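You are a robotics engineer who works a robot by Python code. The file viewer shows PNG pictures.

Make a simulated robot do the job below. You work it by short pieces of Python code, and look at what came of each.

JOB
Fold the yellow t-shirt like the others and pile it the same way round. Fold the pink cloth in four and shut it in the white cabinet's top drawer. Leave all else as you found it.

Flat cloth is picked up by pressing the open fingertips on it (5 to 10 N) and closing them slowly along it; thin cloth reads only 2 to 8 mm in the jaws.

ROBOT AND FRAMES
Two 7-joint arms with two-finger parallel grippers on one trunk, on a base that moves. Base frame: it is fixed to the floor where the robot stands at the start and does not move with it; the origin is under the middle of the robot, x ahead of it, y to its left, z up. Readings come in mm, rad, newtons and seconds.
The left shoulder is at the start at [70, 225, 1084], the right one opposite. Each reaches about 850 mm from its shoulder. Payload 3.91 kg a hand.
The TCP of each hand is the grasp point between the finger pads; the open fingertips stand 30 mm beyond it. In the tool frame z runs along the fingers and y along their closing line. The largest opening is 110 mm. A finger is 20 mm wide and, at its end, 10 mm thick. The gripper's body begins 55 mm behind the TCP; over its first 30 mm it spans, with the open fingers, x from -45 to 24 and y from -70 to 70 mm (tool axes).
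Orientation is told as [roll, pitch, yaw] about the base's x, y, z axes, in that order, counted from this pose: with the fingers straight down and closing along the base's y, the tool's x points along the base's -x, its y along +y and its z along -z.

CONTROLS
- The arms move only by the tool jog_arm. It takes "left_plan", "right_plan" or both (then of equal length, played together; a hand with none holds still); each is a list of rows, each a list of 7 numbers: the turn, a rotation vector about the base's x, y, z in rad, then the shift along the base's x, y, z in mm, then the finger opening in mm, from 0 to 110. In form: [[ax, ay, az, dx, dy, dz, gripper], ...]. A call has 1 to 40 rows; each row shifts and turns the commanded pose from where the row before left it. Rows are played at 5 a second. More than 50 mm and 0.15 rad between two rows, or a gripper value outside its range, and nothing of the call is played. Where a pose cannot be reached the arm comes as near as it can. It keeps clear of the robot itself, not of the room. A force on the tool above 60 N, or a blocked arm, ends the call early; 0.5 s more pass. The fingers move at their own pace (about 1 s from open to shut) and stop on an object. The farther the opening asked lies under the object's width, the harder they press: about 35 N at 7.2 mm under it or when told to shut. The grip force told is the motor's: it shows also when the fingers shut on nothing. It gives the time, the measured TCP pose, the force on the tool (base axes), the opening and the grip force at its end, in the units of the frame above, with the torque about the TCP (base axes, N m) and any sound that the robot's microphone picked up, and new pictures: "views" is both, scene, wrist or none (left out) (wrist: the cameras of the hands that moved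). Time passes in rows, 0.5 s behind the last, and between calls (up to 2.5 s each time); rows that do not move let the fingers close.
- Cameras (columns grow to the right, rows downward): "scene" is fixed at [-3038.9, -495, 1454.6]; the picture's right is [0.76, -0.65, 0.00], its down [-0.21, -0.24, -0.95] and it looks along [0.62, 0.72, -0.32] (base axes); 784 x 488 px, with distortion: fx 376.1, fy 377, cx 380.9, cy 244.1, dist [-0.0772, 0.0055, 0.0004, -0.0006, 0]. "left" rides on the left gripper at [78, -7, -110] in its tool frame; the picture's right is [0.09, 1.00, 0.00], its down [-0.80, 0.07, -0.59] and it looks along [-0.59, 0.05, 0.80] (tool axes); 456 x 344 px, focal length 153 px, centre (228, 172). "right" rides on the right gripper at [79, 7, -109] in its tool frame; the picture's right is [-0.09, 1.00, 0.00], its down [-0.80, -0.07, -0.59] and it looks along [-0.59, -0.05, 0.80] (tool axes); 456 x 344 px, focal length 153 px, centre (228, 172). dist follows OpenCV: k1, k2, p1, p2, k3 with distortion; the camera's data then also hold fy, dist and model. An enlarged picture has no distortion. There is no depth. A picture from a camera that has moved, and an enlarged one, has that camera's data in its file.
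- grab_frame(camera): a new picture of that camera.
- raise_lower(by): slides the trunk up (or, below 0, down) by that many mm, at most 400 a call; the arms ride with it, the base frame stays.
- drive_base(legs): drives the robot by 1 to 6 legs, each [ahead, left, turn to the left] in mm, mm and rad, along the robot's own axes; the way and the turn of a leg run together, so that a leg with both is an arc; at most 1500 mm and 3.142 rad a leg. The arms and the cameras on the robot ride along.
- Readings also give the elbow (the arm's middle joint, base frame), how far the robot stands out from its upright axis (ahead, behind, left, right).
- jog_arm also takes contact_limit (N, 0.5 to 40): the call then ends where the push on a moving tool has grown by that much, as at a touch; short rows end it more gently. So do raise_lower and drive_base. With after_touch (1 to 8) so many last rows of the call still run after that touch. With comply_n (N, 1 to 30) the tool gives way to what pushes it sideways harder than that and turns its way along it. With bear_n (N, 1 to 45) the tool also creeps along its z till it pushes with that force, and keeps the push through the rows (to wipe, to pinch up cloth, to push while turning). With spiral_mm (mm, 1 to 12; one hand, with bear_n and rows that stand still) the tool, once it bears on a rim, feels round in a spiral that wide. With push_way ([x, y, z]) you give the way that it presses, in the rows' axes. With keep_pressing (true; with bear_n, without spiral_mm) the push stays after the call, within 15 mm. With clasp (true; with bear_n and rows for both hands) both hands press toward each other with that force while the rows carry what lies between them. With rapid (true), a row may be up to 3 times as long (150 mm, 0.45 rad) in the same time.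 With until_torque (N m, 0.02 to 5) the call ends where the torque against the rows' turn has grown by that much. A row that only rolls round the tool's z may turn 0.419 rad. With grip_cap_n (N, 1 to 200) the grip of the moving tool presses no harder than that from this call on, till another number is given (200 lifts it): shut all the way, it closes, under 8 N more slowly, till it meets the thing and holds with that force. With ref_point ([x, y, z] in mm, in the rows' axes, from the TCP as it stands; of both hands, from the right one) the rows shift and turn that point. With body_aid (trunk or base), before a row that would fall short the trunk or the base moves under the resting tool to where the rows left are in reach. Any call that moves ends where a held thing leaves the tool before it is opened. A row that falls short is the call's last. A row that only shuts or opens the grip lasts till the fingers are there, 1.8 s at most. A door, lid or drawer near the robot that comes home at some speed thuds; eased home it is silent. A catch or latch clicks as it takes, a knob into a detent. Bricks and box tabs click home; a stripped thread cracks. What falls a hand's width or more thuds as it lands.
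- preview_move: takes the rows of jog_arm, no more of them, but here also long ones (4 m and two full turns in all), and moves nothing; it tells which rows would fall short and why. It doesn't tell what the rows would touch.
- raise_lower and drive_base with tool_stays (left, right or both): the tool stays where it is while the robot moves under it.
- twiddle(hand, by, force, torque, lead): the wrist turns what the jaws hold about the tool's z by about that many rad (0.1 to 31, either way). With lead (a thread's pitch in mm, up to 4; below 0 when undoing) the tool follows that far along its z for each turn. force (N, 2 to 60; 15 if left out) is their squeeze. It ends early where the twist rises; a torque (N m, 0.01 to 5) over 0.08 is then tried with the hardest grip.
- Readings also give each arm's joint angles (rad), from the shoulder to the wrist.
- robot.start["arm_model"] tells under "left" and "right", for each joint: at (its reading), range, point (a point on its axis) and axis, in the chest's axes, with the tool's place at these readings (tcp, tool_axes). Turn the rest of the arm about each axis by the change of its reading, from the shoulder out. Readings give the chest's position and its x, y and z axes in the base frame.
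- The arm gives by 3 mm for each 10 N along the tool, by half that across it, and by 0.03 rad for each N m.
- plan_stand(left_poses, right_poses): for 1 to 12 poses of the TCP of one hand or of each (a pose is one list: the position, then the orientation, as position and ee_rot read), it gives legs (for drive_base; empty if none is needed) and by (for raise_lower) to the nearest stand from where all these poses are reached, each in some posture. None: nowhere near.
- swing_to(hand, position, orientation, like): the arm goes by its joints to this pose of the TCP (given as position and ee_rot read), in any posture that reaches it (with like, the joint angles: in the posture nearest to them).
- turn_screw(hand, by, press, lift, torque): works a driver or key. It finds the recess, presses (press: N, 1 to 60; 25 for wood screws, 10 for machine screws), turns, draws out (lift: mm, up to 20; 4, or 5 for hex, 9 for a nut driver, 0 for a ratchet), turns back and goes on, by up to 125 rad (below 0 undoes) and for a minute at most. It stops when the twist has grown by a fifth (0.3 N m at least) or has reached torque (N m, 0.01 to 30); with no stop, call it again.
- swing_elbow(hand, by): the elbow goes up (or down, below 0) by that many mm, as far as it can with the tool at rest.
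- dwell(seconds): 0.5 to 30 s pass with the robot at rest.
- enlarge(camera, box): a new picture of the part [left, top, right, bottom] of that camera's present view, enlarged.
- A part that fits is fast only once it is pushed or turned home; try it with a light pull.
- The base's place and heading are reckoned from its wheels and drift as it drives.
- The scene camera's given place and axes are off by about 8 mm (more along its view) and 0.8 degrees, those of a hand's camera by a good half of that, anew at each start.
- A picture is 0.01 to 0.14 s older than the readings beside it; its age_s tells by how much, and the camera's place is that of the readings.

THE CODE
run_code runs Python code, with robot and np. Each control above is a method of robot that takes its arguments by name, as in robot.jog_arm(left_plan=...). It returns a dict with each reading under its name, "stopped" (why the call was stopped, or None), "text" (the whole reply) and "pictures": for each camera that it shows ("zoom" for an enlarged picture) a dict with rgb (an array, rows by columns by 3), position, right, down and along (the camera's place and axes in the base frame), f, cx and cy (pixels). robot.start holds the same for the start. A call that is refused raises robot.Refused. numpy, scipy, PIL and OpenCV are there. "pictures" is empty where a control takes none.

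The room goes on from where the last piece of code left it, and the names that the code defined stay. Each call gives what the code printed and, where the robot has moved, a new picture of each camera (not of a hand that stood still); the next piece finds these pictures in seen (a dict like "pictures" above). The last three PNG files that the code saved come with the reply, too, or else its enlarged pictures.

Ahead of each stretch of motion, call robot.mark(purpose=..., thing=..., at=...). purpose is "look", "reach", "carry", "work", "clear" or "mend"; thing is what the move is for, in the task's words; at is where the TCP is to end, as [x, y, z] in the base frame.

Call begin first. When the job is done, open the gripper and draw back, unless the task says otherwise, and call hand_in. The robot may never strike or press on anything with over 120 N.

Request:
begin()

```text
The code runs in /workdir/runs/start0.
t: 0.0
left_position: [337.3, 164.3, 608.8]
left_ee_rot: [-0.002, 0.0, 0.002]
left_contact_force: [0.0, 0.0, 0.0]
left_torque: [0.0, 0.0, 0.0]
left_opening: 110.0
left_finger_force: 0.0
left_joint angles: [-0.353, 0.089, -0.229, 1.998, 0.065, -1.632, 0.183]
left_elbow: [-15.0, 247.0, 797.0]
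right_position: [363.2, -92.8, 605.1]
right_ee_rot: [-0.002, 0.0, 0.002]
right_contact_force: [0.0, 0.0, 0.0]
right_torque: [0.0, 0.0, 0.0]
right_opening: 110.0
right_finger_force: 0.2
right_joint angles: [-0.164, 0.11, -0.482, 1.85, 0.215, -1.655, 0.278]
right_elbow: [38.0, -248.0, 786.0]
trunk travel left (down, up): [-579.0, 361.0]
robot x, y, heading: [-1.7, 2.7, -0.001]
stands out: [410.0, 260.0, 300.0, 310.0]
chest position: [2.1, 0.2, 1084.0]
chest axes: [[1.0, 0.0, -0.0019], [0.0, 1.0, -0.0002], [0.0019, 0.0002, 1.0]]
at 0 s; pictures: scene, right, left
```

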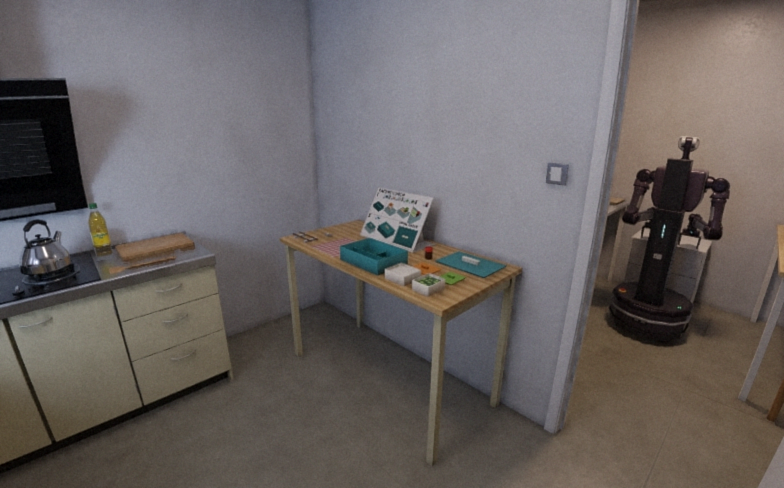

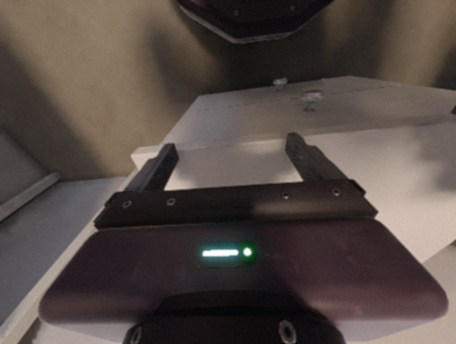

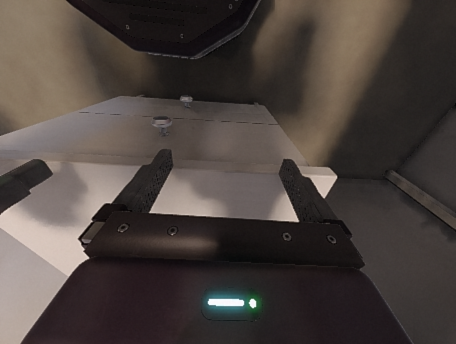

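```python
import numpy as np, json
from PIL import Image
s=robot.start
print(s.keys())
print(s['arm_model'])
for k,v in s['pictures'].items():
    print(k,{a:(b if a!='rgb' else b.shape) for a,b in v.items()})
z=robot.enlarge(camera='scene',box=[584,110,784,360])
print(z['text'])
z2=robot.enlarge(camera='scene',box=[590,170,730,310])
```

```text
dict_keys(['stopped', 'text', 't', 'left_position', 'left_ee_rot', 'left_contact_force', 'left_torque', 'left_opening', 'left_finger_force', 'left_joint angles', 'left_elbow', 'right_position', 'right_ee_rot', 'right_contact_force', 'right_torque', 'right_opening', 'right_finger_force', 'right_joint angles', 'right_elbow', 'trunk travel left (down, up)', 'robot x, y, heading', 'stands out', 'chest position', 'chest axes', 'pictures', 'arm_model'])
{'left': {'at': [-0.35256, 0.08954, -0.22881, 1.99788, 0.06458, -1.63258, 0.18274], 'range': [[-1.15192, 2.96706], [-0.40143, 2.56563], [-2.56563, 2.56563], [0.03491, 2.51327], [-1.46608, 1.46608], [-2.00713, 2.00713], [-3.00197, 3.00197]], 'point': [[67.9, 154.8, 0.4], [67.9, 224.8, 0.4], [37.1, 232.8, -83.8], [-16.6, 247.1, -287.3], [260.6, 177.8, -288.6], [334.2, 164.3, -283.7], [334.4, 164.2, -338.7]], 'axis': [[0.0, -1.0, -0.0002], [0.9391, 0.0001, -0.3435], [0.3422, -0.0896, 0.9354], [-0.2429, -0.97, -0.0041], [-0.0646, 0.012, 0.9978], [-0.1799, -0.9837, 0.0002], [-0.0038, 0.0009, 1.0]], 'slides': [False, False, False, False, False, False, False], 'tcp': [334.9, 164.1, -473.7], 'tool_axes': [[-1.0, -0.0019, -0.0038], [-0.0019, 1.0, -0.0009], [0.0038, -0.0009, -1.0]]}, 'right': {'at': [-0.16493, 0.10908, -0.48206, 1.84953, 0.21485, -1.65422, 0.27716], 'range': [[-1.15192, 2.96706], [-0.40143, 2.56563], [-2.56563, 2.56563], [0.03491, 2.51327], [-1.46608, 1.46608], [-2.00713, 2.00713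], [-3.00197, 3.00197]], 'point': [[67.9, -155.2, 0.3], [67.9, -225.2, 0.3], [53.4, -235.0, -88.0], [36.9, -248.6, -297.9], [288.5, -113.4, -293.9], [360.3, -92.8, -287.4], [360.5, -92.8, -342.4]], 'axis': [[0.0, -1.0, -0.0002], [-0.9867, 0.0, 0.1623], [-0.1613, -0.1087, -0.9809], [0.4731, -0.8808, 0.0198], [0.0833, 0.0223, -0.9963], [0.2752, -0.9614, 0.0015], [0.0032, -0.0006, -1.0]], 'slides': [False, False, False, False, False, False, False], 'tcp': [360.9, -92.9, -477.4], 'tool_axes': [[-1.0, -0.0017, -0.0032], [-0.0017, 1.0, -0.0006], [0.0032, -0.0006, -1.0]]}}
scene {'position': array([-3038.9,  -495. ,  1454.6]), 'right': array([ 0.7594, -0.6506,  0.    ]), 'down': array([-0.2057, -0.2401, -0.9487]), 'along': array([ 0.6172,  0.7204, -0.3162]), 'f': 376.1, 'cx': 380.9, 'cy': 244.1, 'fy': 377.0, 'dist': array([-0.0772,  0.0055,  0.0004, -0.0006,  0.    ]), 'model': 'radial', 'age_s': 0.042, 'rgb': (488, 784, 3)}
right {'position': array([284.5, -85.7, 714.3]), 'right': array([ 0.0847,  0.9964, -0.002 ]), 'down': array([ 0.8015, -0.067 ,  0.5943]), 'along': array([ 0.5921, -0.052 , -0.8042]), 'f': 153.0, 'cx': 228.0, 'cy': 172.0, 'age_s': 0.033, 'rgb': (344, 456, 3)}
left {'position': array([259.1, 157.7, 718.7]), 'right': array([-0.0916,  0.9958, -0.0021]), 'down': array([0.8007, 0.0749, 0.5945]), 'along': array([ 0.5921,  0.0528, -0.8041]), 'f': 153.0, 'cx': 228.0, 'cy': 172.0, 'age_s': 0.056, 'rgb': (344, 456, 3)}
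1.74 times; it has an f, cx and cy of its own
at 0 s; pictures: 002_zoom.png, 003_zoom.png
```

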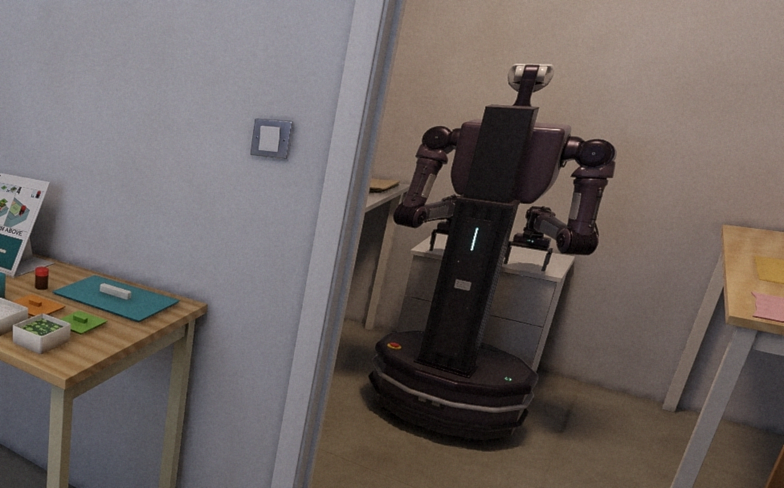

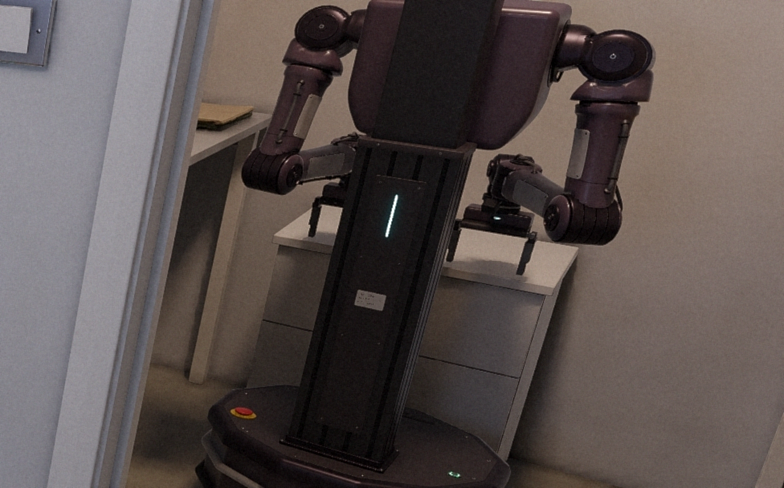

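```python
def show(z):
    p=z['pictures']['zoom']
    print({a:(b if a!='rgb' else b.shape) for a,b in p.items()})
    return p
Z=[]
for box in ([744,200,784,300],[764,170,784,420],[774,220,784,280]):
    try:
        z=robot.enlarge(camera='scene',box=box); Z.append(show(z))
    except Exception as e: print(e)
```

```text
{'position': array([-3038.9,  -495. ,  1454.6]), 'right': array([ 0.7594, -0.6506,  0.    ]), 'down': array([-0.2057, -0.2401, -0.9487]), 'along': array([ 0.6172,  0.7204, -0.3162]), 'f': 1654.9, 'cx': -1303.1, 'cy': 216.3, 'age_s': 0.042, 'rgb': (488, 784, 3)}
{'position': array([-3038.9,  -495. ,  1454.6]), 'right': array([ 0.7594, -0.6506,  0.    ]), 'down': array([-0.2057, -0.2401, -0.9487]), 'along': array([ 0.6172,  0.7204, -0.3162]), 'f': 651.5, 'cx': -37.7, 'cy': 143.2, 'age_s': 0.042, 'rgb': (488, 784, 3)}
{'position': array([-3038.9,  -495. ,  1454.6]), 'right': array([ 0.7594, -0.6506,  0.    ]), 'down': array([-0.2057, -0.2401, -0.9487]), 'along': array([ 0.6172,  0.7204, -0.3162]), 'f': 2763.0, 'cx': -2700.6, 'cy': 197.7, 'age_s': 0.042, 'rgb': (488, 784, 3)}
at 0 s; pictures: 004_zoom.png, 005_zoom.png, 006_zoom.png
```

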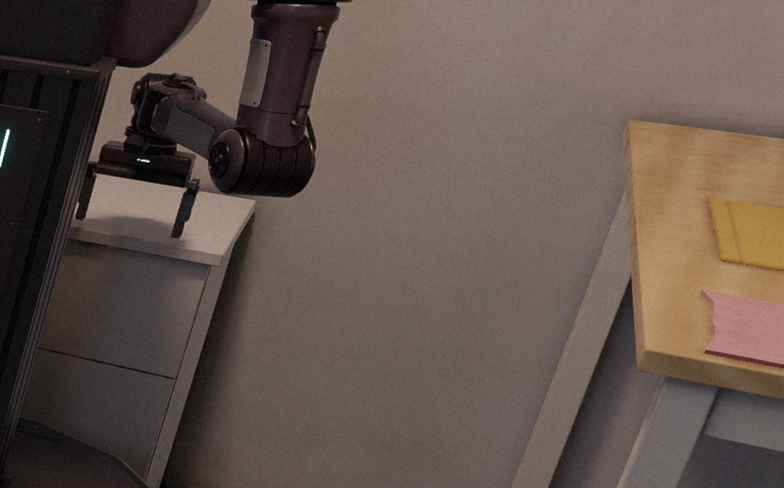

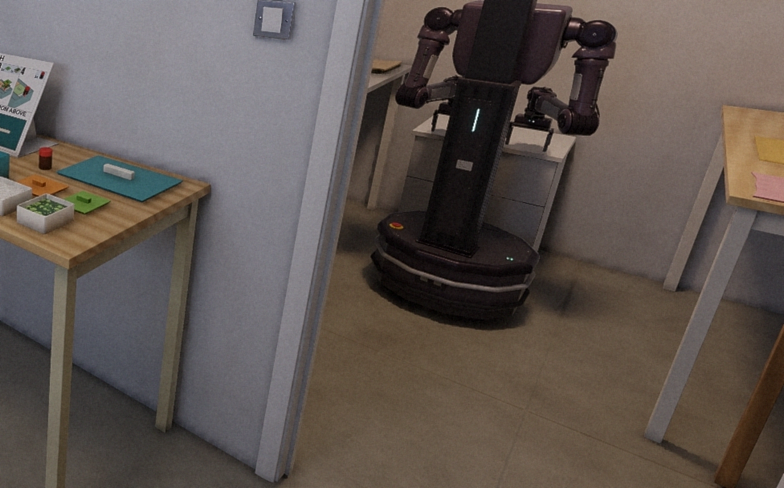

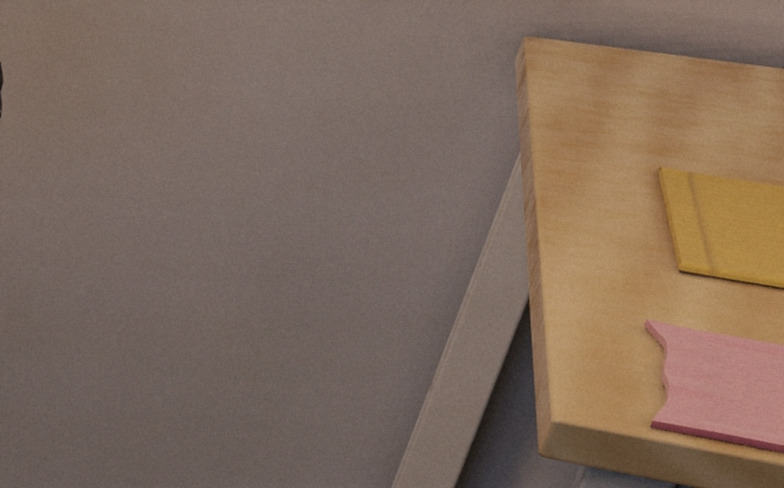

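```python
def ray(p,u,v):
    d=np.array(p['along'])+np.array(p['right'])*(u-p['cx'])/p['f']+np.array(p['down'])*(v-p['cy'])/p.get('fy',p['f'])
    return np.array(p['position'],float),d/np.linalg.norm(d)
def hit(p,u,v,z):
    o,d=ray(p,u,v); return o+d*(z-o[2])/d[2]
def proj(p,X):
    X=np.array(X,float)-p['position']
    return np.stack([p['cx']+p['f']*(X@p['right'])/(X@p['along']),p['cy']+p['f']*(X@p['down'])/(X@p['along'])],-1)
np.set_printoptions(precision=1,suppress=True,linewidth=160)
p=Z[1]
print('legs',hit(p,655,442,0),hit(p,670,291,0),hit(p,726,486,0),'door jamb',hit(p,280,481,0),hit(p,292,472,0))
print('wall floor',hit(p,560,257,0),hit(p,740,303,0))
for zz in (700,750,800,850,900):
    p=Z[2]
    print(zz,[hit(p,u,v,zz) for u,v in ((526,38),(784,69),(553,423),(784,470))])
    print('   ',[hit(p,u,v,zz) for u,v in ((660,168),(680,270),(647,321),(653,424))])
for c in ('left','right'):
    z=robot.enlarge(camera=c,box=[0,0,456,344]); show(z)
```

```text
legs [-463.3 -652.7    0. ] [ 780.7 -606.7    0. ] [-542.9 -795.7    0. ] door jamb [-1453.3     6.6     0. ] [-1396.4    -1.      0. ]
wall floor [ 818.5 -248.7    0. ] [ 865.3 -800.1    0. ]
700 [array([1337.7, -568.6,  700. ]), array([1356.8, -741.7,  700. ]), array([-173.1, -620.2,  700. ]), array([-175.5, -723. ,  700. ])]
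    [array([ 766.3, -663.5,  700. ]), array([ 370.9, -676.2,  700. ]), array([ 177.2, -660.4,  700. ]), array([-123.1, -665.4,  700. ])]
750 [array([1047.7, -563.7,  750. ]), array([1065.5, -725.4,  750. ]), array([-363. , -611.9,  750. ]), array([-365.2, -707.9,  750. ])]
    [array([ 514.1, -652.3,  750. ]), array([ 144.9, -664.2,  750. ]), array([ -35.9, -649.4,  750. ]), array([-316.3, -654.1,  750. ])]
800 [array([ 757.7, -558.8,  800. ]), array([ 774.3, -709. ,  800. ]), array([-552.8, -603.6,  800. ]), array([-554.9, -692.8,  800. ])]
    [array([ 262. , -641.2,  800. ]), array([ -81. , -652.2,  800. ]), array([-249. , -638.4,  800. ]), array([-509.5, -642.8,  800. ])]
850 [array([ 467.8, -554. ,  850. ]), array([ 483. , -692.7,  850. ]), array([-742.7, -595.3,  850. ]), array([-744.7, -677.7,  850. ])]
    [array([   9.9, -630. ,  850. ]), array([-306.9, -640.2,  850. ]), array([-462.1, -627.5,  850. ]), array([-702.7, -631.5,  850. ])]
900 [array([ 177.8, -549.1,  900. ]), array([ 191.8, -676.3,  900. ]), array([-932.6, -587. ,  900. ]), array([-934.4, -662.6,  900. ])]
    [array([-242.3, -618.9,  900. ]), array([-532.9, -628.2,  900. ]), array([-675.2, -616.5,  900. ]), array([-895.9, -620.2,  900. ])]
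{'position': array([259.1, 157.7, 718.7]), 'right': array([-0.1,  1. , -0. ]), 'down': array([0.8, 0.1, 0.6]), 'along': array([ 0.6,  0.1, -0.8]), 'f': 153.0, 'cx': 228.0, 'cy': 172.0, 'age_s': 0.056, 'rgb': (344, 456, 3)}
{'position': array([284.5, -85.7, 714.3]), 'right': array([ 0.1,  1. , -0. ]), 'down': array([ 0.8, -0.1,  0.6]), 'along': array([ 0.6, -0.1, -0.8]), 'f': 153.0, 'cx': 228.0, 'cy': 172.0, 'age_s': 0.033, 'rgb': (344, 456, 3)}
at 0 s; pictures: 007_zoom.png, 008_zoom.png
```

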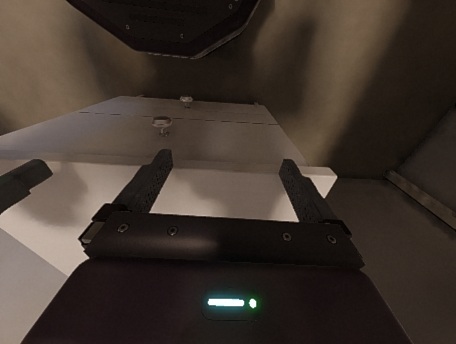

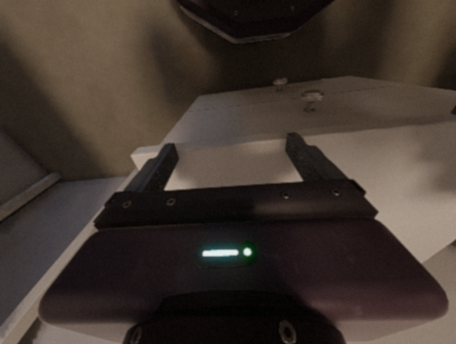

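```python
np.set_printoptions(precision=3,suppress=True,linewidth=160)
A=show(robot.enlarge(camera='scene',box=[595,180,650,225]))
B=show(robot.enlarge(camera='left',box=[100,70,260,170]))
C=show(robot.enlarge(camera='right',box=[220,50,380,150]))
```

```text
{'position': array([-3038.9,  -495. ,  1454.6]), 'right': array([ 0.759, -0.651,  0.   ]), 'down': array([-0.206, -0.24 , -0.949]), 'along': array([ 0.617,  0.72 , -0.316]), 'f': 3872.8, 'cx': -2192.6, 'cy': 690.5, 'age_s': 0.042, 'rgb': (488, 784, 3)}
{'position': array([259.1, 157.7, 718.7]), 'right': array([-0.092,  0.996, -0.002]), 'down': array([0.801, 0.075, 0.595]), 'along': array([ 0.592,  0.053, -0.804]), 'f': 436.1, 'cx': 364.8, 'cy': 320.2, 'age_s': 0.056, 'rgb': (344, 456, 3)}
{'position': array([284.5, -85.7, 714.3]), 'right': array([ 0.085,  0.996, -0.002]), 'down': array([ 0.801, -0.067,  0.594]), 'along': array([ 0.592, -0.052, -0.804]), 'f': 436.1, 'cx': 22.8, 'cy': 377.2, 'age_s': 0.033, 'rgb': (344, 456, 3)}
at 0 s; pictures: 009_zoom.png, 010_zoom.png, 011_zoom.png
```

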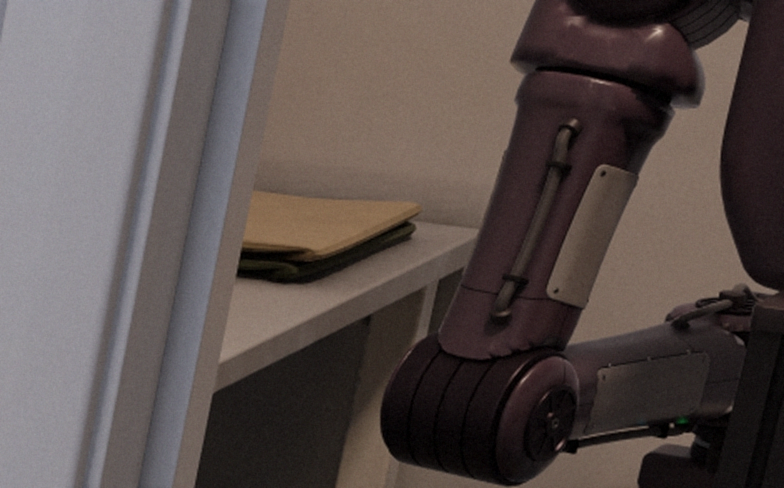

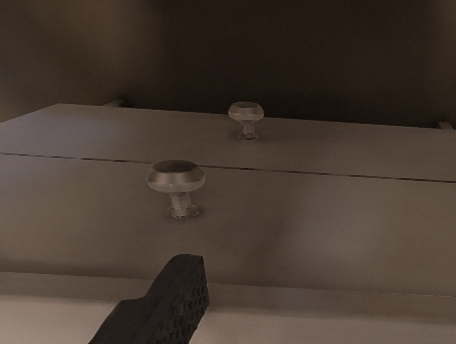

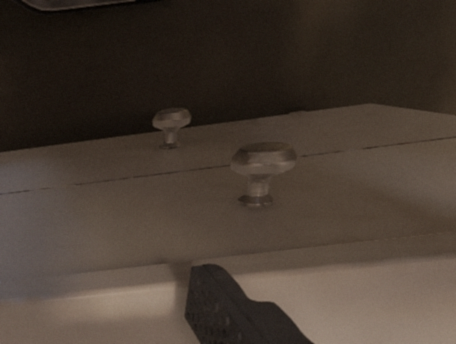

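```python
def tri(obs):
    M=np.zeros((3,3));b=np.zeros(3);R=[]
    for p,u,v in obs:
        o,d=ray(p,u,v);P=np.eye(3)-np.outer(d,d);M+=P;b+=P@o;R.append((o,P))
    X=np.linalg.solve(M,b)
    return X,[round(float(np.linalg.norm(P@(X-o))),1) for o,P in R]
np.set_printoptions(precision=1,suppress=True,linewidth=160)
print('top knob head',tri([(B,175.5,175),(C,263.5,158)]))
print('top knob foot',tri([(B,182,211),(C,255,200)]))
print('low knob head',tri([(B,246,111),(C,171,119)]))
print('low knob foot',tri([(B,248,136),(C,169,146)]))
L0=s['pictures']['left'];R0=s['pictures']['right']
for zz in (520,540,560):
    print(zz,'top corners',hit(L0,337,176,zz),hit(R0,131,153,zz), hit(Z[0],256,200,zz),hit(Z[0],222,255,zz))
print('side table leg',hit(Z[1],373,207,0))
for zz in (700,750,800,850):
    print(zz,hit(A,478,229,zz),hit(A,218,362,zz),'pile',hit(A,412,236,zz),hit(A,305,283,zz),hit(A,240,277,zz))
D=show(robot.enlarge(camera='scene',box=[608,192,630,210]))
E=show(robot.enlarge(camera='left',box=[330,110,456,260]))
F=show(robot.enlarge(camera='right',box=[0,110,130,260]))
```

```text
top knob head (array([350.4,  46.6, 444.6]), [8.3, 8.3])
top knob foot (array([373.5,  47.3, 444.9]), [8.6, 8.6])
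low knob head (array([351.3,  47.1, 249.6]), [8.1, 8.1])
low knob foot (array([374. ,  47.7, 250.6]), [8.5, 8.5])
520 top corners [396.9 349.9 520. ] [ 381.8 -235.4  520. ] [1026.1 -160.5  520. ] [ 585.4 -176.8  520. ]
540 top corners [383.  330.5 540. ] [ 371.7 -220.   540. ] [ 939.1 -167.7  540. ] [ 507.8 -183.6  540. ]
560 top corners [369.1 311.2 560. ] [ 361.7 -204.6  560. ] [ 852.2 -174.8  560. ] [ 430.3 -190.4  560. ]
side table leg [786.1 524.6   0. ]
700 [1289.9  620.7  700. ] [505.8 580.  700. ] pile [1204.6  650.6  700. ] [897.  642.2 700. ] [880.3 689.6 700. ]
750 [1003.1  546.8  750. ] [270.9 508.7 750. ] pile [923.5 574.7 750. ] [636.2 566.9 750. ] [620.6 611.1 750. ]
800 [716.3 472.9 800. ] [ 36.1 437.5 800. ] pile [642.3 498.8 800. ] [375.4 491.5 800. ] [360.9 532.6 800. ]
850 [429.4 398.9 850. ] [-198.8  366.3  850. ] pile [361.1 422.9 850. ] [114.6 416.2 850. ] [101.2 454.1 850. ]
{'position': array([-3038.9,  -495. ,  1454.6]), 'right': array([ 0.8, -0.7,  0. ]), 'down': array([-0.2, -0.2, -0.9]), 'along': array([ 0.6,  0.7, -0.3]), 'f': 4973.4, 'cx': -2870.7, 'cy': 834.7, 'age_s': 0.042, 'rgb': (488, 784, 3)}
{'position': array([259.1, 157.7, 718.7]), 'right': array([-0.1,  1. , -0. ]), 'down': array([0.8, 0.1, 0.6]), 'along': array([ 0.6,  0.1, -0.8]), 'f': 350.9, 'cx': -66.9, 'cy': 142.2, 'age_s': 0.056, 'rgb': (344, 456, 3)}
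{'position': array([284.5, -85.7, 714.3]), 'right': array([ 0.1,  1. , -0. ]), 'down': array([ 0.8, -0.1,  0.6]), 'along': array([ 0.6, -0.1, -0.8]), 'f': 350.9, 'cx': 522.9, 'cy': 142.2, 'age_s': 0.033, 'rgb': (344, 456, 3)}
at 0 s; pictures: 012_zoom.png, 013_zoom.png, 014_zoom.png
```

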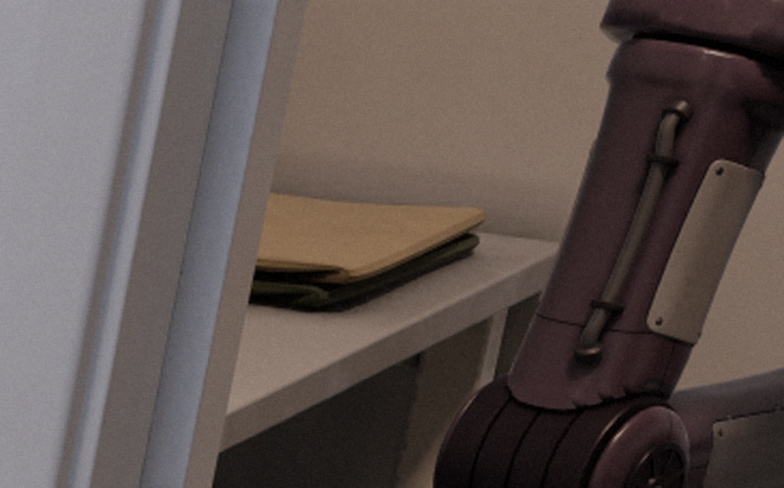

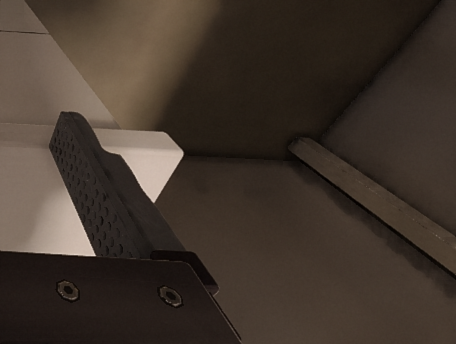

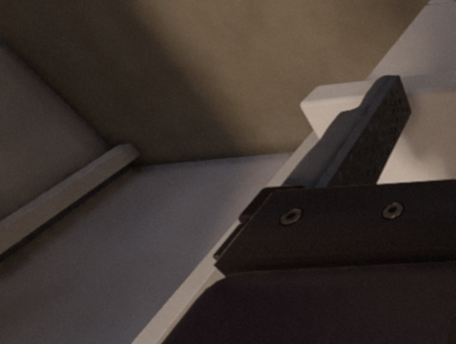

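```python
from scipy.spatial.transform import Rotation as Rot
import cv2
R0T=np.diag([-1.,1,-1])
def Rtool(rpy): return Rot.from_euler('xyz',rpy).as_matrix()@R0T
def rpy_of(R): return Rot.from_matrix(R@R0T.T).as_euler('xyz')
ims=[]
FT={}
for c,box in (('left',[140,130,320,200]),('right',[140,110,320,180])):
    p=robot.enlarge(camera=c,box=box)['pictures']['zoom'];FT[c]=p
    R=Rtool(s[c+'_ee_rot']);T=np.array(s[c+'_position'])
    im=cv2.resize(p['rgb'],None,fx=2,fy=2,interpolation=cv2.INTER_CUBIC)
    im=(255*(im/255.)**0.6).astype(np.uint8)
    for x in (-10,10):
        for y in (-65,-55,55,65):
            q=proj(p,T+R@np.array([x,y,30]))
            cv2.circle(im,(int(q[0]*2),int(q[1]*2)),3,(255,0,0),-1)
    ims.append(im[100:600])
Image.fromarray(np.vstack(ims)).save('ft.png')
print(robot.plan_stand(left_poses=[[520,560,1050,0,0,0.7]]))
```

```text
{'stopped': None, 'text': 'legs: [[0.0, 75.0, 0.0]]\nby: 100.0', 'legs': [[0.0, 75.0, 0.0]], 'by': 100.0, 'pictures': {}}
at 0 s; pictures: scene, ft.png
```

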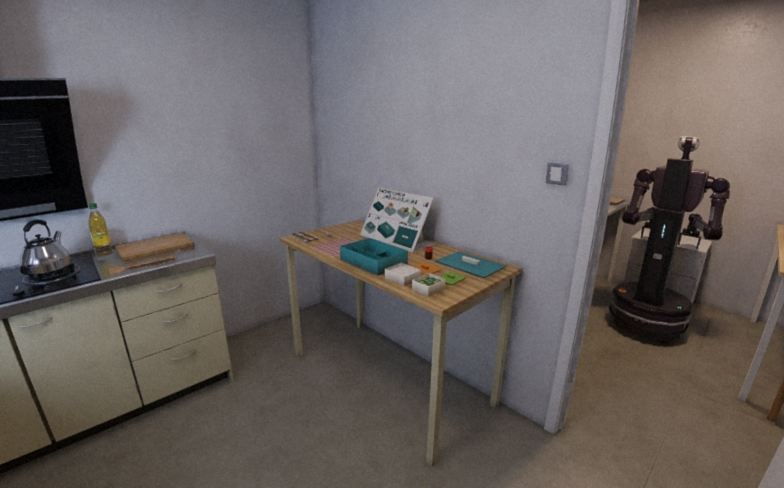

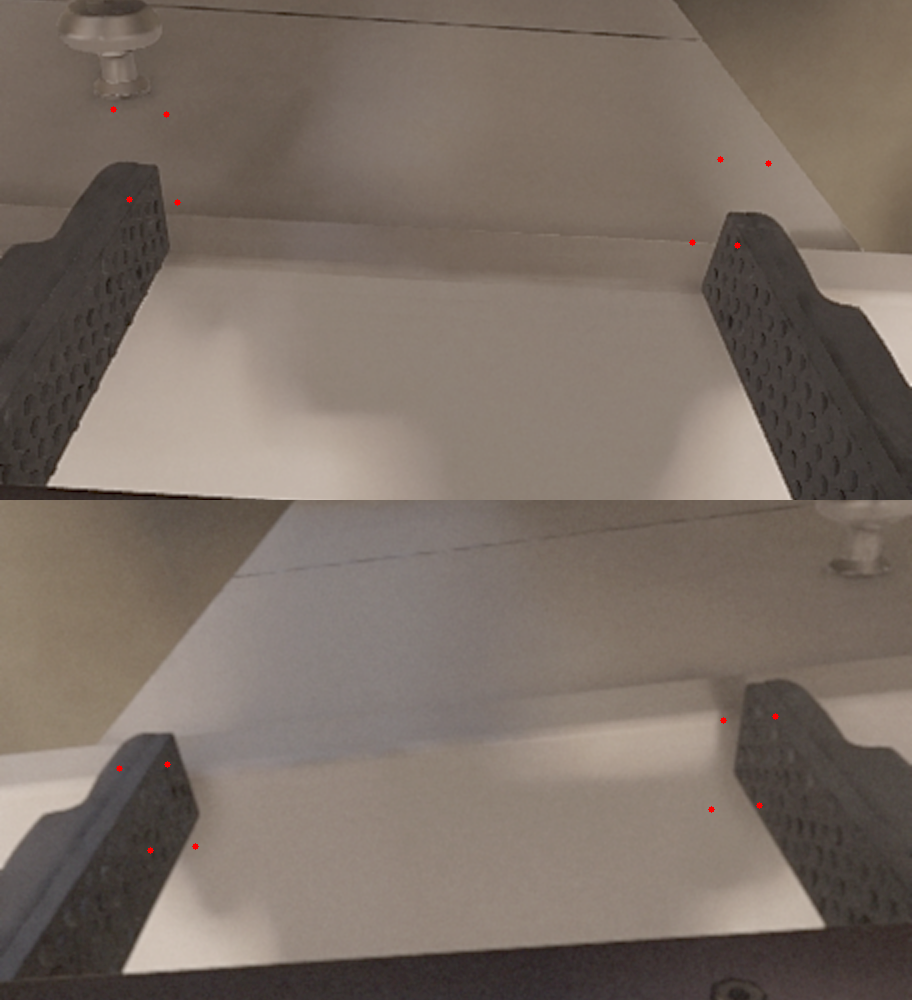

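```python
from scipy.optimize import least_squares
CAL={'left':np.zeros(6),'right':np.zeros(6)}
def corr(p,c,cal=None):
    x=(CAL if cal is None else cal)[c]
    Rc=np.stack([p['right'],p['down'],p['along']],1)
    Rc=Rot.from_matrix(Rc).as_matrix()
    q=dict(p);q['position']=np.array(p['position'])+Rc@x[:3]
    Rn=Rc@Rot.from_rotvec(x[3:]).as_matrix()
    q['right'],q['down'],q['along']=Rn[:,0],Rn[:,1],Rn[:,2]
    return q
ftobs={'left':[((10,-1),157,166),((-10,-1),169,250),((10,1),728,213),((-10,1),703,291)],
       'right':[((10,-1),174,235),((-10,-1),199,313),((10,1),747,185),((-10,1),736,272)]}
kn=[((175.5,175),(263.5,158)),((182,211),(255,200)),((246,111),(171,119)),((248,136),(169,146))]
def res0(x):
    cal={'left':x[:6],'right':x[6:12]};h=x[12];r=[]
    for c in cal:
        R=Rtool(s[c+'_ee_rot']);T=np.array(s[c+'_position']);q=corr(FT[c],c,cal)
        for (a,b),u,v in ftobs[c]:
            r+=list((proj(q,T+R@np.array([a,b*h,30]))-np.array([u/2,(v+100)/2]))/1.5)
        r+=list(cal[c][:3]/5)+list(cal[c][3:]/0.008)
    for i,(a,b) in enumerate(kn):
        X=x[13+3*i:16+3*i]
        r+=list(proj(corr(B,'left',cal),X)-a)+list(proj(corr(C,'right',cal),X)-b)
    r.append((h-55)/1.5)
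    return np.array(r)
x0=np.r_[np.zeros(12),55,350,47,445,373,47,445,350,47,250,373,47,250]
o=least_squares(res0,x0)
np.set_printoptions(precision=3,suppress=True,linewidth=160)
print(o.x[:6],o.x[6:12],o.x[12],o.x[13:].reshape(-1,3),o.cost)
CAL['left']=o.x[:6];CAL['right']=o.x[6:12]
np.set_printoptions(precision=1,suppress=True,linewidth=160)
Ec=corr(E,'left');Fc=corr(F,'right')
print('left leg',hit(Ec,295,143,0),'line',hit(Ec,320,135,0),hit(Ec,440,2,0),'wall',hit(Ec,200,156,0))
print('right leg',hit(Fc,132,150,0),'line',hit(Fc,105,140,0),hit(Fc,2,45,0),'wall',hit(Fc,200,160,0))
```

```text
[ 0.021 -9.771 -0.801  0.003 -0.    -0.002] [-2.579  6.702 -0.728 -0.002 -0.002  0.003] 57.128260746781045 [[350.169  45.849 439.078]
 [373.768  46.283 439.12 ]
 [351.022  45.87  240.507]
 [374.207  46.451 241.106]] 6.517874751127902
left leg [ 688.9 1110.2    0. ] line [ 659.9 1154.4    0. ] [ 343.  1151.8    0. ] wall [751.4 895.5   0. ]
right leg [  757.5 -1152.6     0. ] line [  721.3 -1197.1     0. ] [  468.6 -1216.1     0. ] wall [ 804.8 -997.4    0. ]
at 0 s; pictures: none, as the robot has not moved
```

```python
from scipy.interpolate import CubicSpline, PchipInterpolator
from scipy.spatial.transform import RotationSpline
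S=dict(s)
def upd(r,quiet=False):
    global S
    S.update({k:v for k,v in r.items() if k not in('pictures',)})
    if not quiet:
        print('stopped:',r.get('stopped'),'t',r.get('t'))
        for h in('left','right'):
            if h+'_position' in r:
                print(' ',h,r[h+'_position'],r[h+'_ee_rot'],'F',r[h+'_contact_force'],'open',r[h+'_opening'],'grip',r[h+'_finger_force'],'elb',r.get(h+'_elbow'))
        print('  base',r.get('robot x, y, heading'),'chest',r.get('chest position'))
    return r
def pose(h): return np.array(S[h+'_position'],float),Rtool(S[h+'_ee_rot'])
def Rdown(yaw=0,tilt=0,roll=0):
    # tilt>0: fingers lean forward (away from the camera side); roll about the hand's forward axis
    return (Rot.from_euler('z',yaw)*Rot.from_euler('y',-tilt)*Rot.from_euler('x',roll)).as_matrix()@R0T
GR={'left':110.,'right':110.}
def dense(h,wps,start=None,N=600):
    p0,R0=pose(h) if start is None else start
    P=[p0];Rs=[R0];G=[GR[h]]
    for w in wps:
        P.append(np.array(w[0],float));Rs.append(Rs[-1] if w[1] is None else w[1]);G.append(G[-1] if len(w)<3 or w[2] is None else w[2])
    return np.array(P),Rs,np.array(G,float)
def plan(wl=None,wr=None,vmax=40,wmax=0.12,ease=True,nmin=2,starts={}):
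    H={h:dense(h,w,starts.get(h)) for h,w in(('left',wl),('right',wr)) if w}
    n=len(next(iter(H.values()))[0]);seg=np.zeros(n-1)+1e-3
    for P,Rs,G in H.values():
        for i in range(n-1):
            seg[i]=max(seg[i],np.linalg.norm(P[i+1]-P[i])/vmax,Rot.from_matrix(Rs[i+1]@Rs[i].T).magnitude()/wmax)
    t=np.r_[0,np.cumsum(seg)];T=t[-1]
    for N in range(max(nmin,int(np.ceil(T))),200):
        if ease:
            k=np.arange(N)+.5;v=np.minimum(1,np.minimum(k+.3,N-k+.3)/2.3);u=np.r_[0,np.cumsum(v)];u=u/u[-1]*T
        else: u=np.linspace(0,T,N+1)
        out={};ok=True
        for h,(P,Rs,G) in H.items():
            p=PchipInterpolator(t,P)(u);g=np.interp(u,t,G)
            r=RotationSpline(t,Rot.from_matrix(np.array(Rs)))(u) if n>2 else Rot.from_rotvec(np.outer(u/T,Rot.from_matrix(Rs[1]@Rs[0].T).as_rotvec()))*Rot.from_matrix(Rs[0])
            dp=np.diff(p,axis=0);dr=(r[1:]*r[:-1].inv()).as_rotvec()
            if np.linalg.norm(dp,axis=1).max()>min(49,vmax*1.15) or np.linalg.norm(dr,axis=1).max()>min(.147,wmax*1.15): ok=False
            out[h+'_plan']=np.c_[dr,dp,np.clip(g[1:],0,110)].round(5).tolist()
        if ok: return out
def prev(pl):
    r=robot.preview_move(**pl);print(len(next(iter(pl.values()))),'rows:',r['text']);return r
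def go(pl,quiet=False,**kw):
    r=robot.jog_arm(**pl,**kw)
    for k,v in pl.items(): GR[k[:-5]]=v[-1][6]
    return upd(r,quiet)
robot.mark(purpose='look',thing='pile of folded t-shirts',at=[470,480,1010])
r=upd(robot.raise_lower(by=280))
pl=plan([([400,300,990],Rdown(.35,.15)),([470,480,1010],Rdown(.75,.3))],[([380,-120,990],Rdown(0,.15)),([400,-150,1080],Rdown(0,.3))])
prev(pl)
```

```text
stopped: None t 4.0
  left [337.7, 164.7, 888.6] [-0.002, 0.002, 0.002] F [0.7, 2.8, -0.6] open 110.0 grip 0.1 elb [-15.0, 247.0, 1077.0]
  right [363.3, -92.8, 884.5] [-0.002, 0.002, 0.002] F [0.0, 2.6, -0.3] open 110.0 grip 0.2 elb [38.0, -249.0, 1067.0]
  base [-1.7, 2.7, -0.001] chest [2.7, 0.3, 1364.4]
11 rows: left hand would fall short: row 3, 4, 5 (row 3: the arm would meet the robot's body; short by 11.0 mm and 0.017 rad; another posture of the arm reaches the last pose; with body_aid the robot looks for a place from which the rows are in reach)
right hand would fall short: row 8, 9, 10, 11 (row 8: the arm would meet the robot's body; short by 20.0 mm and 0.035 rad; another posture of the arm reaches the last pose; with body_aid the robot looks for a place from which the rows are in reach)
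at 4 s; pictures: scene, right, left
```

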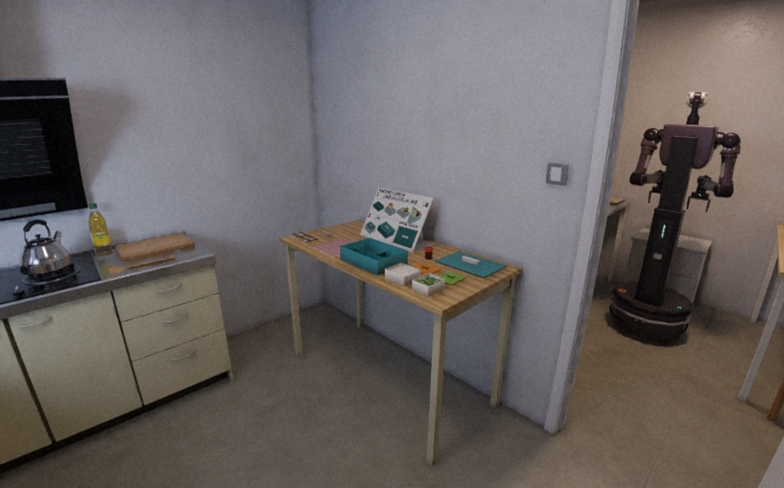

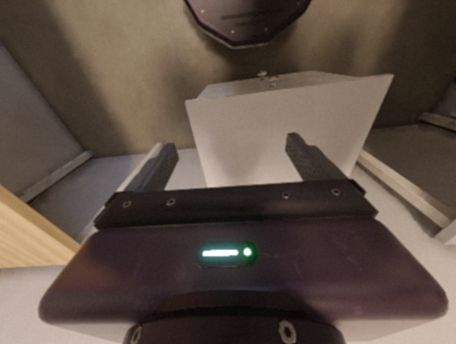

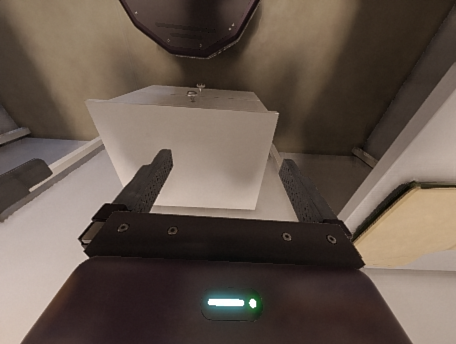

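```python
def zoom(c,box):
    p=robot.enlarge(camera=c,box=box)['pictures']['zoom']
    return corr(p,c) if c!='scene' else p
def gam(im,g=0.7): return (255*(im/255.)**g).astype(np.uint8)
def save(p,name,k=2,g=0.8):
    im=p['rgb'] if isinstance(p,dict) else p
    Image.fromarray(gam(cv2.resize(im,None,fx=k,fy=k,interpolation=cv2.INTER_CUBIC),g)).save(name)
L1=corr(seen['left'],'left');R1=corr(seen['right'],'right')
P1=zoom('left',[340,165,456,275]);save(P1,'p1.png')
P2=zoom('left',[70,70,300,230]);save(P2,'p2.png')
P3=zoom('scene',[590,185,730,300])
L0c=corr(L0,'left');R0c=corr(R0,'right')
print('cab corner L',tri([(L1,279,113),(R1,393,74),(L0c,337,176)]))
print('cab corner R',tri([(L1,86,100),(R1,185,100),(R0c,131,153)]))
save(P3,'p3.png',1)
```

```text
cab corner L (array([354.8, 304.6, 560.6]), [0.9, 1.1, 1.1])
cab corner R (array([ 369.5, -211.4,  556.9]), [2.9, 2.3, 2.0])
at 4 s; pictures: p1.png, p2.png, p3.png
```

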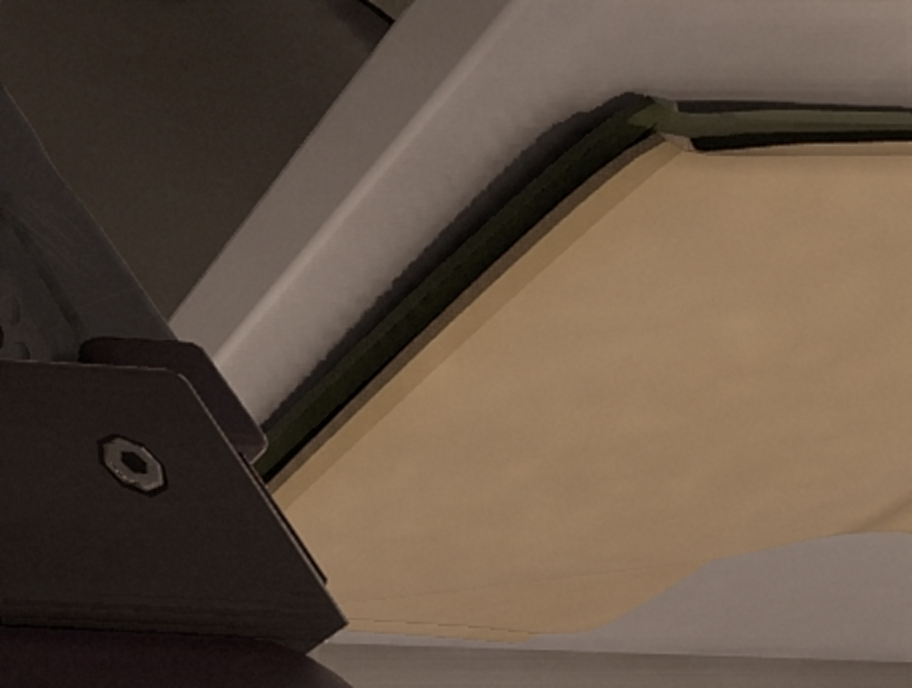

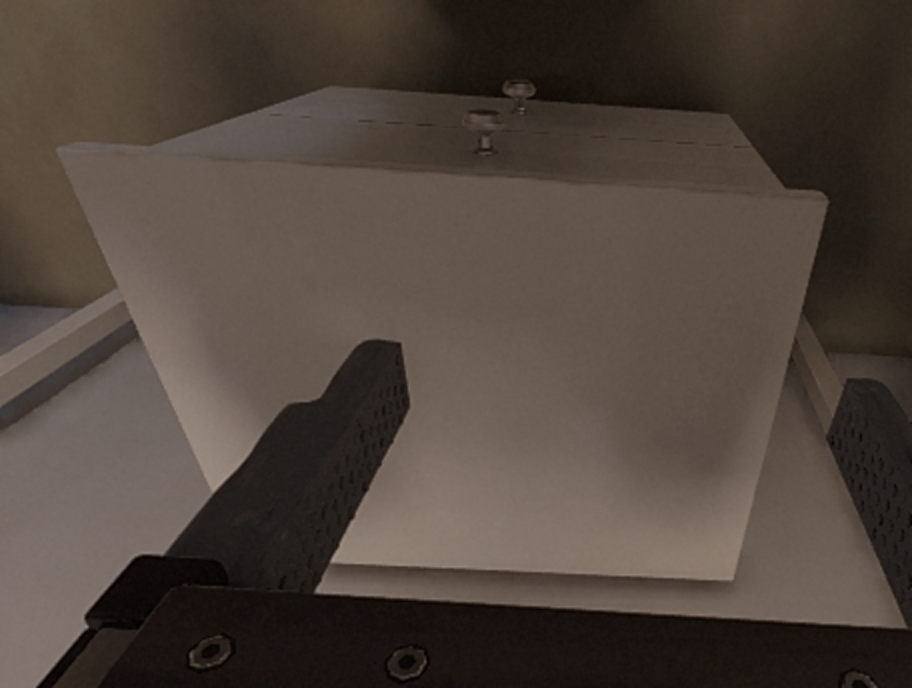

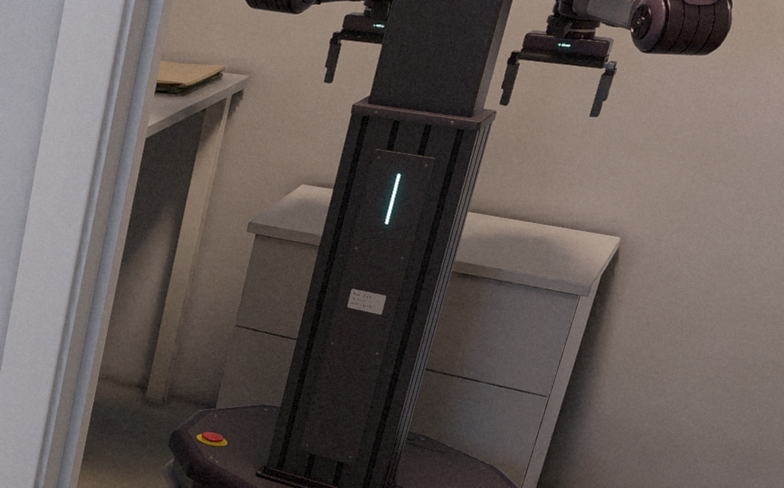

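```python
print([hit(P1,u/2,v/2,815) for u,v in((690,150),(345,625),(540,640))])
for wl,wr in (([([450,280,950],Rdown(.3,.12)),([500,470,1000],Rdown(.6,.25))],[([450,-130,960],Rdown(0,.15)),([520,-170,1080],Rdown(0,.35))]),
              ([([450,280,950],Rdown(.15,.12)),([530,500,1000],Rdown(.3,.2,0.1))],[([450,-130,960],Rdown(0,.1)),([480,-200,1050],Rdown(0,.2))])):
    pl=plan(wl,wr);prev(pl)
```

```text
[array([385.6, 471.9, 815. ]), array([644.4, 550.5, 815. ]), array([649.5, 640.6, 815. ])]
11 rows: right hand would fall short: row 9, 10, 11 (row 9: the arm would meet the robot's body; short by 12.0 mm and 0.017 rad; another posture of the arm reaches the last pose; with body_aid the robot looks for a place from which the rows are in reach)
12 rows: left hand would fall short: row 5, 6, 7, 8, 9, 10, 11, 12 (row 5: the arm would meet the robot's body; short by 28.0 mm and 0.035 rad; another posture of the arm reaches the last pose; with body_aid the robot looks for a place from which the rows are in reach)
right hand would fall short: row 7, 8, 9, 10, 11, 12 (row 7: the arm would meet the robot's body; short by 10.0 mm and 0.017 rad; another posture of the arm reaches the last pose; with body_aid the robot looks for a place from which the rows are in reach)
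at 4 s; pictures: scene
```

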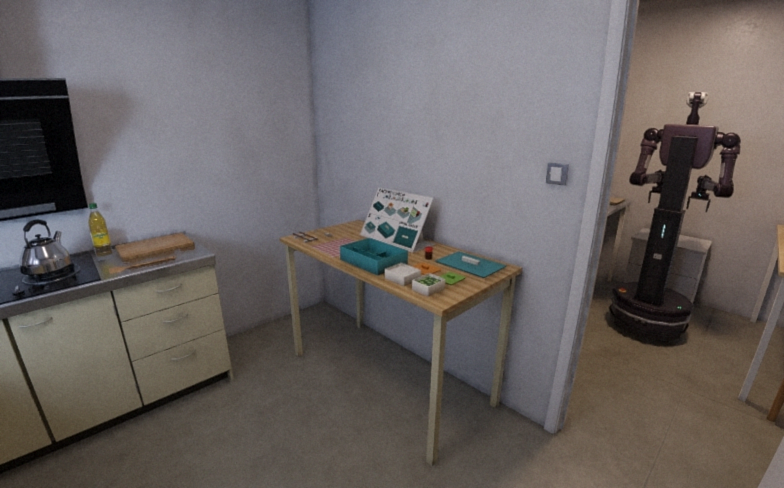

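```python
wl=[([450,280,950],Rdown(.3,.12)),([490,470,1000],Rdown(.7,.25))]
for wr in ([([400,-330,970],Rdown(-.5,.2)),([230,-620,1080],Rdown(-1.25,.4))],
           [([400,-330,970],Rdown(-.6,.25)),([220,-640,1100],Rdown(-1.35,.35))]):
    pl=plan(wl,wr,vmax=45,wmax=.13);prev(pl)
```

```text
16 rows: right hand would fall short: row 12, 13, 14, 15, 16 (row 12: the arm would meet the robot's body; short by 30.0 mm and 0.07 rad; another posture of the arm reaches the last pose; with body_aid the robot looks for a place from which the rows are in reach)
17 rows: right hand would fall short: row 13, 14, 15, 16, 17 (row 13: the arm would meet the robot's body; short by 11.0 mm and 0.017 rad; another posture of the arm reaches the last pose; with body_aid the robot looks for a place from which the rows are in reach)
at 4 s; pictures: scene
```

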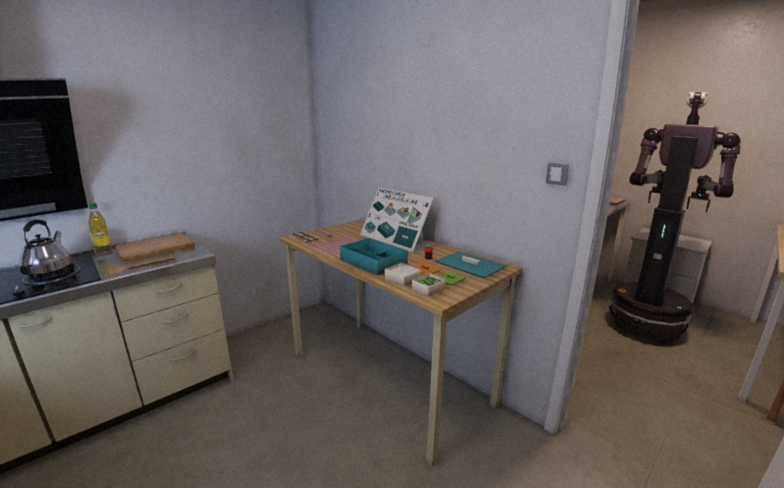

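```python
AM=s['arm_model']
def fk(h,q):
    m=AM[h];R=np.eye(3);t=np.zeros(3);pts=[]
    for i in range(7):
        a=np.array(m['axis'][i]);a=a/np.linalg.norm(a);p=np.array(m['point'][i])
        pts.append(R@p+t)
        Ri=Rot.from_rotvec(a*(q[i]-m['at'][i])).as_matrix()
        t=R@(p-Ri@p)+t;R=R@Ri
    return R@np.array(m['tcp'])+t,R@np.array(m['tool_axes']).T,np.array(pts)
def chest(): return np.array(S['chest position']),np.array(S['chest axes']).T
def ik(h,P,R,q0=None,ch=None,w=.02):
    c,Rc=chest() if ch is None else ch
    Pl=Rc.T@(np.array(P)-c);Rl=Rc.T@R
    q0=np.array(S[h+'_joint angles']) if q0 is None else np.array(q0)
    rg=np.array(AM[h]['range'])
    def f(q):
        p,r,_=fk(h,q);return np.r_[(p-Pl)/10,Rot.from_matrix(r@Rl.T).as_rotvec()*30,w*(q-q0)]
    o=least_squares(f,np.clip(q0,rg[:,0]+1e-3,rg[:,1]-1e-3),bounds=(rg[:,0],rg[:,1]))
    return o.x,np.linalg.norm(o.fun[:6]),fk(h,o.x)[2]@Rc.T+c
np.set_printoptions(precision=2,suppress=True,linewidth=160)
for h,P,R in (('right',(230,-620,1080),Rdown(-1.25,.4)),('right',(220,-640,1100),Rdown(-1.35,.35)),('right',(520,-170,1080),Rdown(0,.35)),('right',(480,-200,1050),Rdown(0,.2)),('right',(400,-150,1080),Rdown(0,.3)),('left',(490,470,1000),Rdown(.7,.25)),('left',(530,500,1000),Rdown(.3,.2,.1)),('left',(400,300,990),Rdown(.35,.15))):
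    q,e,pts=ik(h,P,R);print(h,P,q,round(e,3),pts[3])
for wr in ([([400,-330,950],Rdown(-.6,.3)),([220,-660,1060],Rdown(-1.3,.45))],
           [([400,-330,950],Rdown(-.6,.3)),([230,-700,1080],Rdown(-1.3,.5))]):
    pl=plan(wl,wr,vmax=45,wmax=.13);prev(pl)
```

```text
right (230, -620, 1080) [-0.13  0.17  1.02  2.08  0.45 -1.79 -0.15] 0.0 [  43.34 -293.02 1072.98]
right (220, -640, 1100) [-0.13  0.29  1.05  2.01  0.44 -1.9  -0.06] 0.0 [  45.23 -327.66 1083.13]
right (520, -170, 1080) [ 0.21  0.07 -0.23  1.96  0.17 -1.82  0.07] 0.0 [ 153.53 -242.71 1076.1 ]
right (480, -200, 1050) [ 0.12  0.07 -0.14  2.    0.18 -1.91 -0.02] 0.0 [ 126.63 -243.9  1069.77]
right (400, -150, 1080) [-0.06  0.22 -0.36  2.33  0.18 -1.92  0.25] 0.0 [  70.36 -282.58 1069.47]
left (490, 470, 1000) [ 0.2   0.18  0.42  1.67  0.16 -1.68  0.1 ] 0.0 [ 145.46  286.7  1080.  ]
left (530, 500, 1000) [ 0.36  0.25  0.45  1.43 -0.04 -1.65 -0.15] 0.0 [ 189.46  307.64 1101.05]
left (400, 300, 990) [-0.19  0.04  0.15  2.12  0.15 -1.8   0.08] 0.0 [  34.82  239.94 1066.45]
17 rows: every row is in reach
17 rows: every row is in reach
at 4 s; pictures: scene
```

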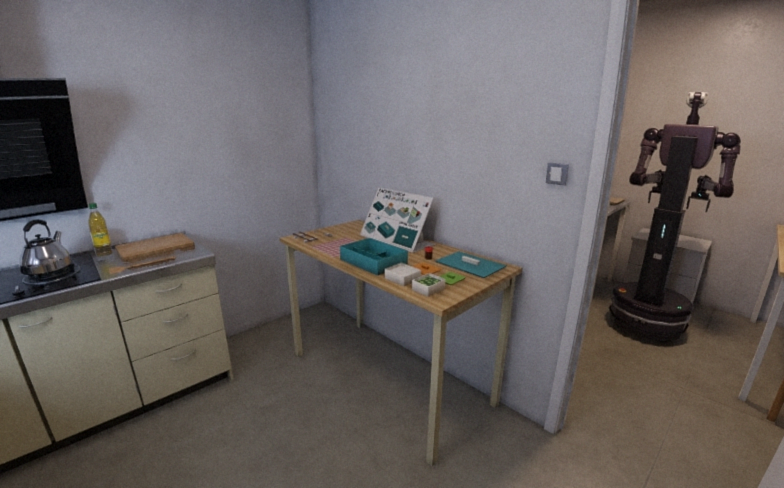

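```python
robot.mark(purpose='look',thing='pile of folded t-shirts and the yellow t-shirt',at=[490,470,1000])
r=go(pl)
L2=corr(robot.grab_frame(camera='left')['pictures']['left'],'left');R2=corr(robot.grab_frame(camera='right')['pictures']['right'],'right')
save(L2,'l2.png');save(R2,'r2.png')
```

```text
stopped: None t 9.0
  left [488.8, 469.3, 1001.4] [0.005, -0.257, 0.698] F [-0.7, -0.9, -0.9] open 110.0 grip 0.1 elb [146.0, 278.0, 1079.0]
  right [229.1, -700.1, 1081.6] [0.002, -0.506, -1.297] F [0.1, 0.8, -2.4] open 110.0 grip 0.0 elb [83.0, -319.0, 1079.0]
  base [-1.7, 2.7, -0.001] chest [3.4, -0.8, 1364.2]
at 9 s; pictures: scene, right, left, l2.png, r2.png
```

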